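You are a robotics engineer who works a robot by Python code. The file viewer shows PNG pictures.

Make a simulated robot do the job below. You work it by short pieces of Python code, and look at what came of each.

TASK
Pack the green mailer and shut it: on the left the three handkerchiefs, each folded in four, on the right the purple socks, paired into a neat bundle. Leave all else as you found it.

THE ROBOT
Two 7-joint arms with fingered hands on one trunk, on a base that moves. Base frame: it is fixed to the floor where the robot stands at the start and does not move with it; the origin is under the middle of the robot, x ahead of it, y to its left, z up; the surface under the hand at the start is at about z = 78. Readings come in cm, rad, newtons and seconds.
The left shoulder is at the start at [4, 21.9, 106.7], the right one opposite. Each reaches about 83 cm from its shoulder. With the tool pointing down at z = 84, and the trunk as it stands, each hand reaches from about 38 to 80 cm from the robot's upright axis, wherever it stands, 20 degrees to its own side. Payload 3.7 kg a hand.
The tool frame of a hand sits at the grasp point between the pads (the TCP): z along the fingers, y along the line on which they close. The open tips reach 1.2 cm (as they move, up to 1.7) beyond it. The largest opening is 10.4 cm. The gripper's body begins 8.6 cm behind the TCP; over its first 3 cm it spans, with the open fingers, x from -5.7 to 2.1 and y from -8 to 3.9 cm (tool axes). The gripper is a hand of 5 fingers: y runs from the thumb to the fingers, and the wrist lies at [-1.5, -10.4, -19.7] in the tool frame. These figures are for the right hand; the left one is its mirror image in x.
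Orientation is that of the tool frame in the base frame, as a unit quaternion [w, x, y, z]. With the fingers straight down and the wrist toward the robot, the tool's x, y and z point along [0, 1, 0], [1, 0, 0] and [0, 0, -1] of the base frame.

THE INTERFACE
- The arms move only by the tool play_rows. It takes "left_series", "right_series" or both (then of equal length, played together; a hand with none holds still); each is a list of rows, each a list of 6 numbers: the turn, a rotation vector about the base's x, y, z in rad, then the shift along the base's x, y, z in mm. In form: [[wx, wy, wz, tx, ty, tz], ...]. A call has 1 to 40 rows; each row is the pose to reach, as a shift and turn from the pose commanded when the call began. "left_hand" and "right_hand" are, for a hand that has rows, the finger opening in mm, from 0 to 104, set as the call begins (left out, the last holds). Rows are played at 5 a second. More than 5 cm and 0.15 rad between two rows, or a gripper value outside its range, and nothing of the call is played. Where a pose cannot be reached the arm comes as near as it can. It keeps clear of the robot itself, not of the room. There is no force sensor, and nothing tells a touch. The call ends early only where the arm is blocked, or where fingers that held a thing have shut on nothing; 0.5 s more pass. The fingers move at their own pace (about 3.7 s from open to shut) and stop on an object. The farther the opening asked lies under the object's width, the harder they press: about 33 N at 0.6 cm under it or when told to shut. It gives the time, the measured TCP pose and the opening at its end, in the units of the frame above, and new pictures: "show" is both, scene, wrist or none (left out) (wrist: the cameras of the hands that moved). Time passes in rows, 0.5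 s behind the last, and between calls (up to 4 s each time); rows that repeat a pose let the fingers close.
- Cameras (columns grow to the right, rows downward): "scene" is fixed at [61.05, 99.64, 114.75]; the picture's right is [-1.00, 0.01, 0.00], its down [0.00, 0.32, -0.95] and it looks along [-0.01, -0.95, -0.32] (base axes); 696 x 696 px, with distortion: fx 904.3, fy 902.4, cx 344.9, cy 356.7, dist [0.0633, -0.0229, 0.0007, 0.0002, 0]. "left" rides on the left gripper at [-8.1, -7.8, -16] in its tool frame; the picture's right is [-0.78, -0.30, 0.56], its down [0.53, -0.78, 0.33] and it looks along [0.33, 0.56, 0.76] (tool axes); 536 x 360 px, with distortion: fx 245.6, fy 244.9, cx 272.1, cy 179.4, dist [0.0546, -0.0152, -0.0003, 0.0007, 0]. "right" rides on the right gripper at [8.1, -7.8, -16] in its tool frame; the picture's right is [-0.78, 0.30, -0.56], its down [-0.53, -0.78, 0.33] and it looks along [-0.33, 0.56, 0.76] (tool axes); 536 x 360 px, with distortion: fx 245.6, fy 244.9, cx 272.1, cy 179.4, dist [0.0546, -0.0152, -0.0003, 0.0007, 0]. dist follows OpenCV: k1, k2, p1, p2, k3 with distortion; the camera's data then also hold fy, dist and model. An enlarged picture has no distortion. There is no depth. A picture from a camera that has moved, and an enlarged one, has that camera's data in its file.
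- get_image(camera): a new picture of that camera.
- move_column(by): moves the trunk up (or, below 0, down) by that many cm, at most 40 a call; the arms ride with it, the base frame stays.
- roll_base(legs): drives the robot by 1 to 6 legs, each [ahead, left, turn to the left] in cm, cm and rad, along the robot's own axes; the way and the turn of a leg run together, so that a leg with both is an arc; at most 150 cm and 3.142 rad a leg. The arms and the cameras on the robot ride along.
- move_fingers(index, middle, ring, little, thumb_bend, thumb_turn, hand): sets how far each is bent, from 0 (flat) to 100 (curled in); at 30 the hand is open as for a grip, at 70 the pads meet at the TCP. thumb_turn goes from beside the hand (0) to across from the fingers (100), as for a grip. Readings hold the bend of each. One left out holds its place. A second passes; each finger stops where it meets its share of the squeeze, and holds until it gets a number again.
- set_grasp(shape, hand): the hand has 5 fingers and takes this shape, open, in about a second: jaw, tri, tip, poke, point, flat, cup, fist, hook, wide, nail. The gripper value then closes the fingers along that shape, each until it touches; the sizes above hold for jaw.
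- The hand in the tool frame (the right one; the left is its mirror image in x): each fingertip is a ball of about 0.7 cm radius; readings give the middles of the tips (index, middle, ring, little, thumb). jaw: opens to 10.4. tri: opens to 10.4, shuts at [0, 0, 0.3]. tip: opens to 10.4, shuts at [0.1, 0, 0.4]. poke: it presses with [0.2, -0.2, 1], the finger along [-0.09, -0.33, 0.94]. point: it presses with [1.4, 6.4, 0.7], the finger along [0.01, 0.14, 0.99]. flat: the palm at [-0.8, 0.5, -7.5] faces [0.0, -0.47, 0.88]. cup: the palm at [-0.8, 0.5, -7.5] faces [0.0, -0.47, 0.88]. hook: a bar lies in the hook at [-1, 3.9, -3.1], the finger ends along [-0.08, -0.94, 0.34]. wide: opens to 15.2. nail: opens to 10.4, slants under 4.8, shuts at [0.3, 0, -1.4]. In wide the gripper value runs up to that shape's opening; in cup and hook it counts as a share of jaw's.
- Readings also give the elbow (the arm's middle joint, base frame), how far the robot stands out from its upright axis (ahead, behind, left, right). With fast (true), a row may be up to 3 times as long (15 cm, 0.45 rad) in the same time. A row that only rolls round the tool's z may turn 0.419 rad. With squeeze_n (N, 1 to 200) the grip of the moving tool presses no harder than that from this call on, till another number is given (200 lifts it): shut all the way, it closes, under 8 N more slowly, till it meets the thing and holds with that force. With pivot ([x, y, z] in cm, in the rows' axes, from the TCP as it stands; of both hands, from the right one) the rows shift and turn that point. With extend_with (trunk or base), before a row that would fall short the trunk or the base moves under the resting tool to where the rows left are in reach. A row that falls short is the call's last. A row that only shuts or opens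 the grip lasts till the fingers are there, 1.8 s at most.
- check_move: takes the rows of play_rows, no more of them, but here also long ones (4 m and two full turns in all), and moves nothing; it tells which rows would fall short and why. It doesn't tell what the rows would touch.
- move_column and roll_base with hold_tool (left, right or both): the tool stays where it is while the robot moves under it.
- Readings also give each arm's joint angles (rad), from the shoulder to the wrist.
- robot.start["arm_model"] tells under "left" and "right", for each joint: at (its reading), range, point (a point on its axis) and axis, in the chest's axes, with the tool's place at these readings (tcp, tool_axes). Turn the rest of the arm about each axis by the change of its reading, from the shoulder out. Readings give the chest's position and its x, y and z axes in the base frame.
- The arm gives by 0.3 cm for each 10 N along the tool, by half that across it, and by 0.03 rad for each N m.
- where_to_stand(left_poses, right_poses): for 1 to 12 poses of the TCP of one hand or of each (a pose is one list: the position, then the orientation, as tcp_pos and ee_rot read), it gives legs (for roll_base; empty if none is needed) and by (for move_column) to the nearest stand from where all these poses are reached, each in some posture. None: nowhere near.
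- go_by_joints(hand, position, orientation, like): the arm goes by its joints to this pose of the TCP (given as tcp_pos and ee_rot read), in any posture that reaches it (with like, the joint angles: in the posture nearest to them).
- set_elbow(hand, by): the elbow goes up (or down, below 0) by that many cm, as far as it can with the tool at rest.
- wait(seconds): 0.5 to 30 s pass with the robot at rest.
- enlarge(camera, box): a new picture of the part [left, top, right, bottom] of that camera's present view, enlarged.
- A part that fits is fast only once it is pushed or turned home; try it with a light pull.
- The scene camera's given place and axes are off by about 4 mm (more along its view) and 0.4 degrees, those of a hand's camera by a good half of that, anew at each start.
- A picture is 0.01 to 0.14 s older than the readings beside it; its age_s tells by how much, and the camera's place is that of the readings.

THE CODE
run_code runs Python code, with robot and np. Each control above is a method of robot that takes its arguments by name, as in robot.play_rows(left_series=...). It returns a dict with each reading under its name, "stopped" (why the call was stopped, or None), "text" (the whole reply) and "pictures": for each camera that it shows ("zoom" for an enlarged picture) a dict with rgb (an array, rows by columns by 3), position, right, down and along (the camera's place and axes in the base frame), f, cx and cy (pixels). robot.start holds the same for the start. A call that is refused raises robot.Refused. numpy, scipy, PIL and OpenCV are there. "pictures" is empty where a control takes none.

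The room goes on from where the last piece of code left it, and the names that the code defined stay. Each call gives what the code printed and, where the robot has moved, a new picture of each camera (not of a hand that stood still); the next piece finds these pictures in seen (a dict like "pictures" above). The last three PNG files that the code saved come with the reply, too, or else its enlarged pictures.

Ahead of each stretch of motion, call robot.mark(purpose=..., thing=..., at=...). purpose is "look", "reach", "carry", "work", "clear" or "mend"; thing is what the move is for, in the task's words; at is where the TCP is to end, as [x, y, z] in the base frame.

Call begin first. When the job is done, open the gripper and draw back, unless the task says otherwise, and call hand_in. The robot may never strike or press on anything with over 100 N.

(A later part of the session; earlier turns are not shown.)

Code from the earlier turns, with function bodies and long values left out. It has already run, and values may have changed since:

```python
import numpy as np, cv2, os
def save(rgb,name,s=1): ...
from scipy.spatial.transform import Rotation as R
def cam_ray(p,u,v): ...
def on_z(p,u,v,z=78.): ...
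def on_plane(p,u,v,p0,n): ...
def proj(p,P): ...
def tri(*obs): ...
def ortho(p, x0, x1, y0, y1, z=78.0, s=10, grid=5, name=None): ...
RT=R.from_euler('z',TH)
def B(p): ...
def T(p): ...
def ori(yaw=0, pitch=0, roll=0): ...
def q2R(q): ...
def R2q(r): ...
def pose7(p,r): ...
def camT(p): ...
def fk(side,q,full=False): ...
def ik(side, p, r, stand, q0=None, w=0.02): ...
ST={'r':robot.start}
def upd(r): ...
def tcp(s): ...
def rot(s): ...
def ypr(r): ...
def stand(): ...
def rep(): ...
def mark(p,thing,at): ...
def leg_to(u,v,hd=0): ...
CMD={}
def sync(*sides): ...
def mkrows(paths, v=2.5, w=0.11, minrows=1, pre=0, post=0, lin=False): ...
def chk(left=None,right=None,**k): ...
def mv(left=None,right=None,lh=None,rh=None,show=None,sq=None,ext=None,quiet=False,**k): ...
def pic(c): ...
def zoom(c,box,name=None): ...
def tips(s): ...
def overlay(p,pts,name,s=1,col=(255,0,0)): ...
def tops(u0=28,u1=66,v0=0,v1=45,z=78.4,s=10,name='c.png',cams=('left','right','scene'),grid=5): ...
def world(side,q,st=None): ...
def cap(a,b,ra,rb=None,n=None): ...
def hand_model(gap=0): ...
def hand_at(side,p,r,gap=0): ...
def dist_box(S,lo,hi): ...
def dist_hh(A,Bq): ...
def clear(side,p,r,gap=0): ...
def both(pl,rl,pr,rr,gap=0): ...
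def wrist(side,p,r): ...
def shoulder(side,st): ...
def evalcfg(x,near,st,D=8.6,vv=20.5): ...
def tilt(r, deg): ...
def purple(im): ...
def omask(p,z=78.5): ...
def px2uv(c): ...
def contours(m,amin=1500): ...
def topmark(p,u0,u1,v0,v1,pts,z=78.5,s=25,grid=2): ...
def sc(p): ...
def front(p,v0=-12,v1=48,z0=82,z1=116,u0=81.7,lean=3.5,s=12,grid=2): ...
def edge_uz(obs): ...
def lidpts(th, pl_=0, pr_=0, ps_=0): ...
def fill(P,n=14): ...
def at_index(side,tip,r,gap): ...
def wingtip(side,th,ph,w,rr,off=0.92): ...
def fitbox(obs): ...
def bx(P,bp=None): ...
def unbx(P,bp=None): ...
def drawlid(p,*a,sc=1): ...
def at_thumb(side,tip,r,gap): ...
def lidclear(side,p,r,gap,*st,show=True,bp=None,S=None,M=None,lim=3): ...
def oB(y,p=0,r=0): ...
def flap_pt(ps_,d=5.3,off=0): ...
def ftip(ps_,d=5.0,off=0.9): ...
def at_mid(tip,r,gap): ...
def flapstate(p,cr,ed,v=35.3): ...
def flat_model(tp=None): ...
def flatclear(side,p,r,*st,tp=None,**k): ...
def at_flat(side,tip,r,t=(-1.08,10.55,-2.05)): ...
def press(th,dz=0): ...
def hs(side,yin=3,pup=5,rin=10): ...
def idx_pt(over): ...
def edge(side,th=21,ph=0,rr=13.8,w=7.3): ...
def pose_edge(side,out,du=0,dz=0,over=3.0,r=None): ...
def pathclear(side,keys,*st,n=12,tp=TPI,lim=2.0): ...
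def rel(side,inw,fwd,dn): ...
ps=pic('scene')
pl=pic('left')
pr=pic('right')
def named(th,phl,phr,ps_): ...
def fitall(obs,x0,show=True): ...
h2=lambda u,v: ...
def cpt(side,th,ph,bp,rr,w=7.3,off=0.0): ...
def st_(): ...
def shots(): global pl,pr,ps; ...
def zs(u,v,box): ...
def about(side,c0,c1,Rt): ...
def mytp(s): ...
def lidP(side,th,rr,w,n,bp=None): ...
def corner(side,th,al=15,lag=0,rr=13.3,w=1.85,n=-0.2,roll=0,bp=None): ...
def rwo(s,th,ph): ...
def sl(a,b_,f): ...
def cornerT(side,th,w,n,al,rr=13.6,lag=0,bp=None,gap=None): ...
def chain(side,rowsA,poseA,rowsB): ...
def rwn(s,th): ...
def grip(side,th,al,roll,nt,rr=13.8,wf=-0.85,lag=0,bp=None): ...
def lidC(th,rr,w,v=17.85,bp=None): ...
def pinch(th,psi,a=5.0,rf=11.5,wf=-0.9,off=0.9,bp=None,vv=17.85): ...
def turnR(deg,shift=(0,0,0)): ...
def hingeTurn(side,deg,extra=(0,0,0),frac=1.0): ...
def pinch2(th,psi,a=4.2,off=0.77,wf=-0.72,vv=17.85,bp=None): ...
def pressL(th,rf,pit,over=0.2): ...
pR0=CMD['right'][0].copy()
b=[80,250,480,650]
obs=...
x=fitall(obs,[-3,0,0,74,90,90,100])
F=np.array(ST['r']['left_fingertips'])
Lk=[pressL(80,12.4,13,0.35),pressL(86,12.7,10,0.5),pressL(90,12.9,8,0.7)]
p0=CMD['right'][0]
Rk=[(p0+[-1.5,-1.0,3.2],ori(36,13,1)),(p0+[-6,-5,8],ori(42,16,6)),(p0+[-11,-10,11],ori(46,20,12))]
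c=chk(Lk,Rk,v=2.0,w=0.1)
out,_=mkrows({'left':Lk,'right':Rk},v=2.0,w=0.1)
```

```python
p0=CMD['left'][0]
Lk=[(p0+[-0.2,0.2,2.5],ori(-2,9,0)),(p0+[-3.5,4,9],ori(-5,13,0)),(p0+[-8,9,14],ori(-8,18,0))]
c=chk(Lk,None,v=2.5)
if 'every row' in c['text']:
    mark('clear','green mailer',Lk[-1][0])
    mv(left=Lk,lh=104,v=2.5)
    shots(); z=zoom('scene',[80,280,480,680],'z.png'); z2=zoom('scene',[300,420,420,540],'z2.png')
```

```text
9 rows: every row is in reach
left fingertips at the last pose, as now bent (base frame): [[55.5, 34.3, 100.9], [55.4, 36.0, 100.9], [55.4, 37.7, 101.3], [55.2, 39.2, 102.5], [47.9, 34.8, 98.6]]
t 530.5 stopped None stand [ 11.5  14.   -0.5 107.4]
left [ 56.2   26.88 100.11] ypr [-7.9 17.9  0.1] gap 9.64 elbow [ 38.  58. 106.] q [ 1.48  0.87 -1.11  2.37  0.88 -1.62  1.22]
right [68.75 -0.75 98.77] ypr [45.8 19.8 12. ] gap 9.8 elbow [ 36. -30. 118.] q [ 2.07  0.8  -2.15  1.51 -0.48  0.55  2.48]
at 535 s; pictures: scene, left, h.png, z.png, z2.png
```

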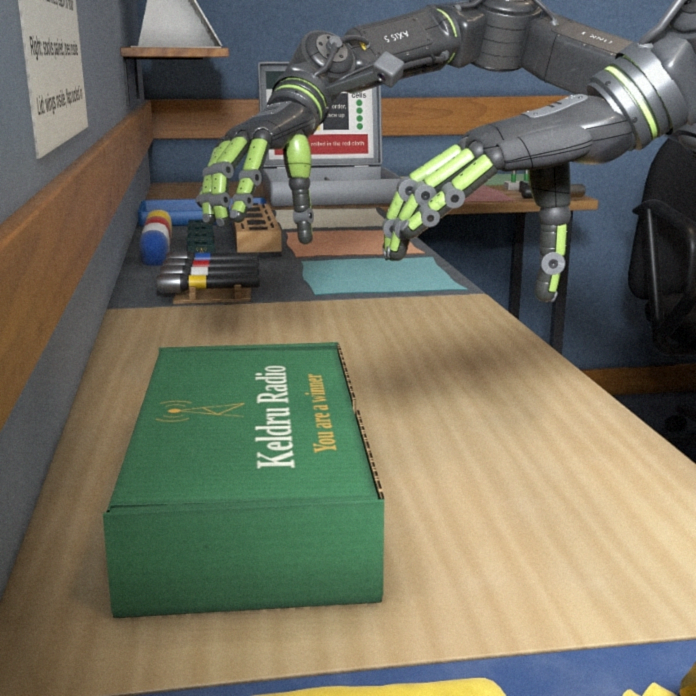

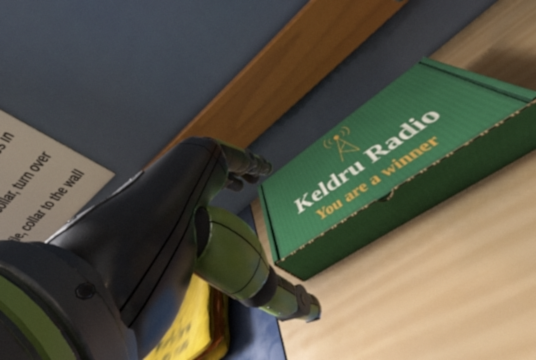

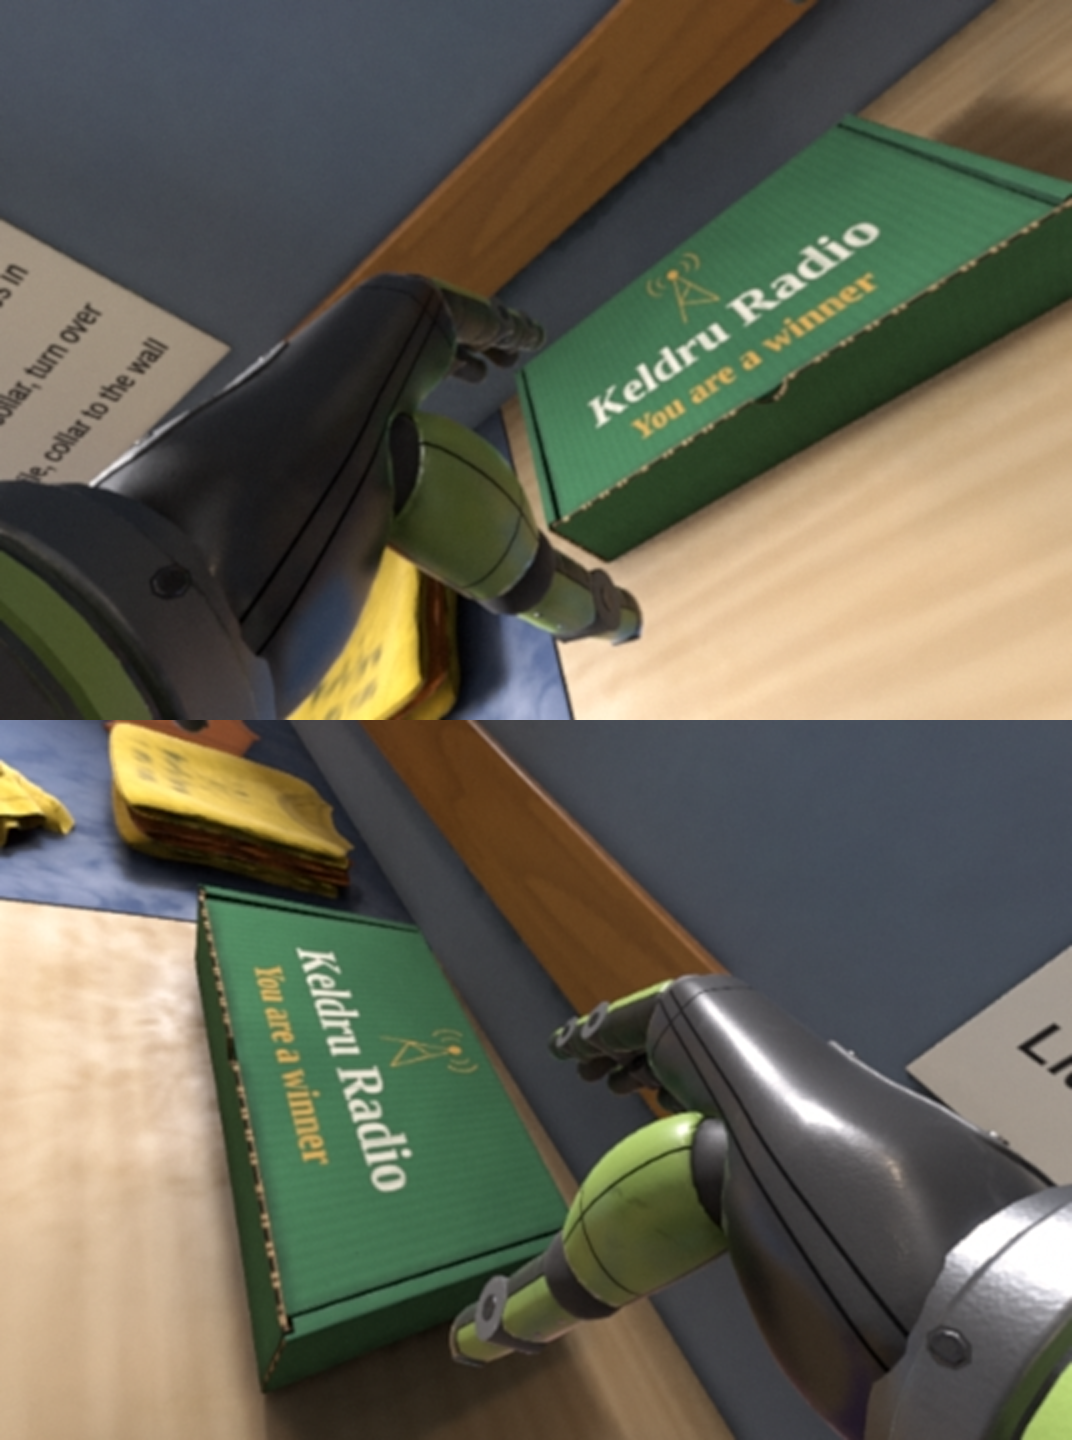

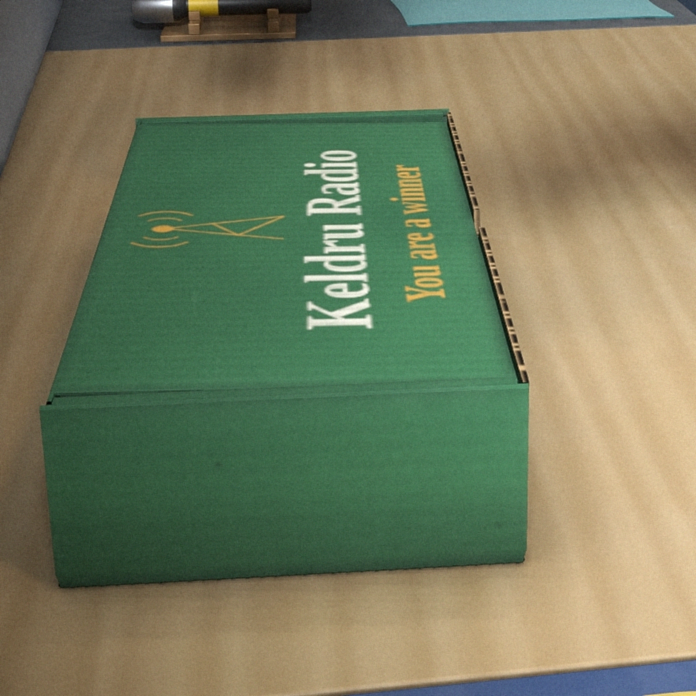

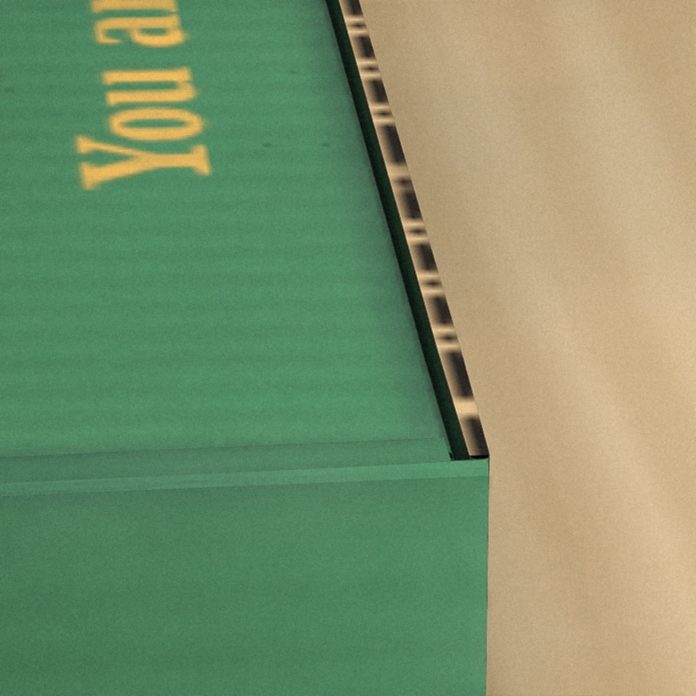

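```python
b=[80,280,480,680]
print(fitbox({'FLb':zs(525,561,b),'BLb':zs(58,587,b),'FLt':zs(529,383,b),'BLt':zs(40,406,b),'FRt':zs(449,110,b),'BRt':zs(136,119,b)}))
s0=robot.start['pictures']['scene']['rgb']
save(np.hstack([s0,pic('scene')['rgb']]),'cmp.png')
```

```text
resid [[-0.1, -0.0], [-0.0, 0.0], [0.0, -0.1], [-0.0, -0.0], [0.2, 0.3], [-0.2, -0.1]]
[-3.2, np.float64(-0.26), np.float64(0.03)]
at 537 s; pictures: cmp.png
```

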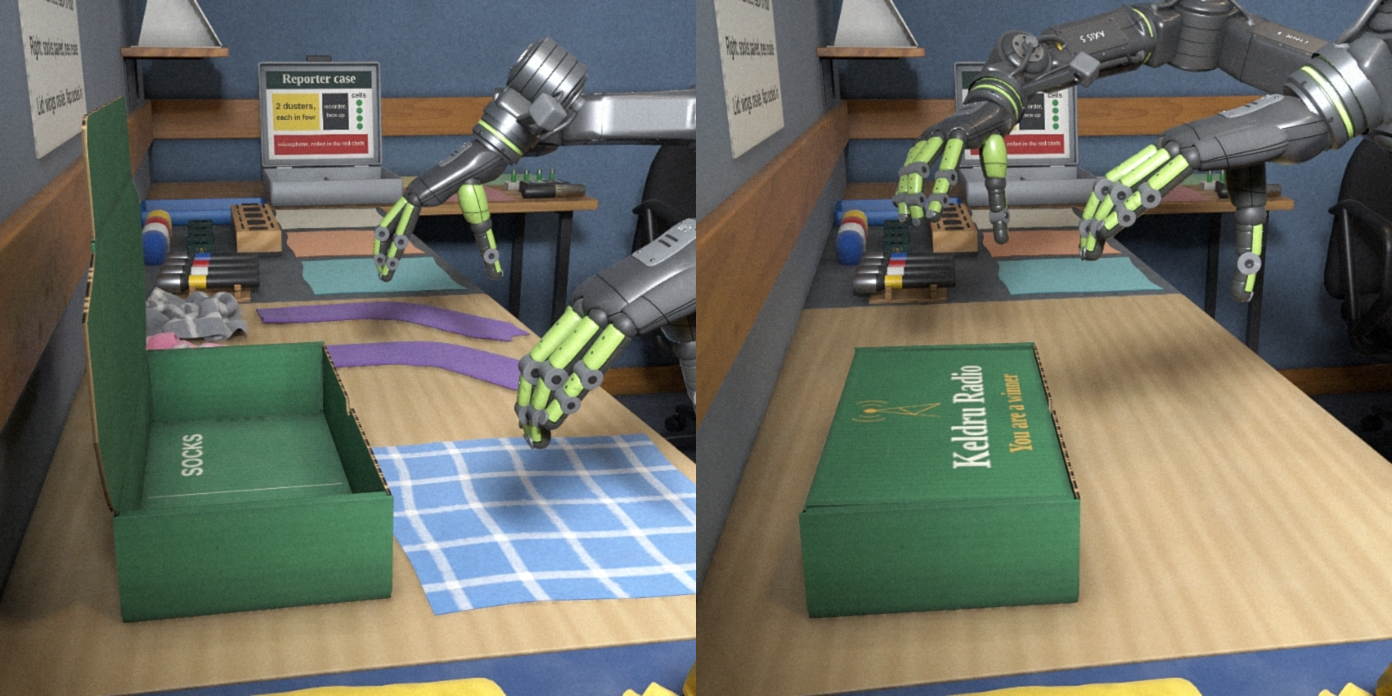

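Request:
hand_in()

```text
Handed in.
```

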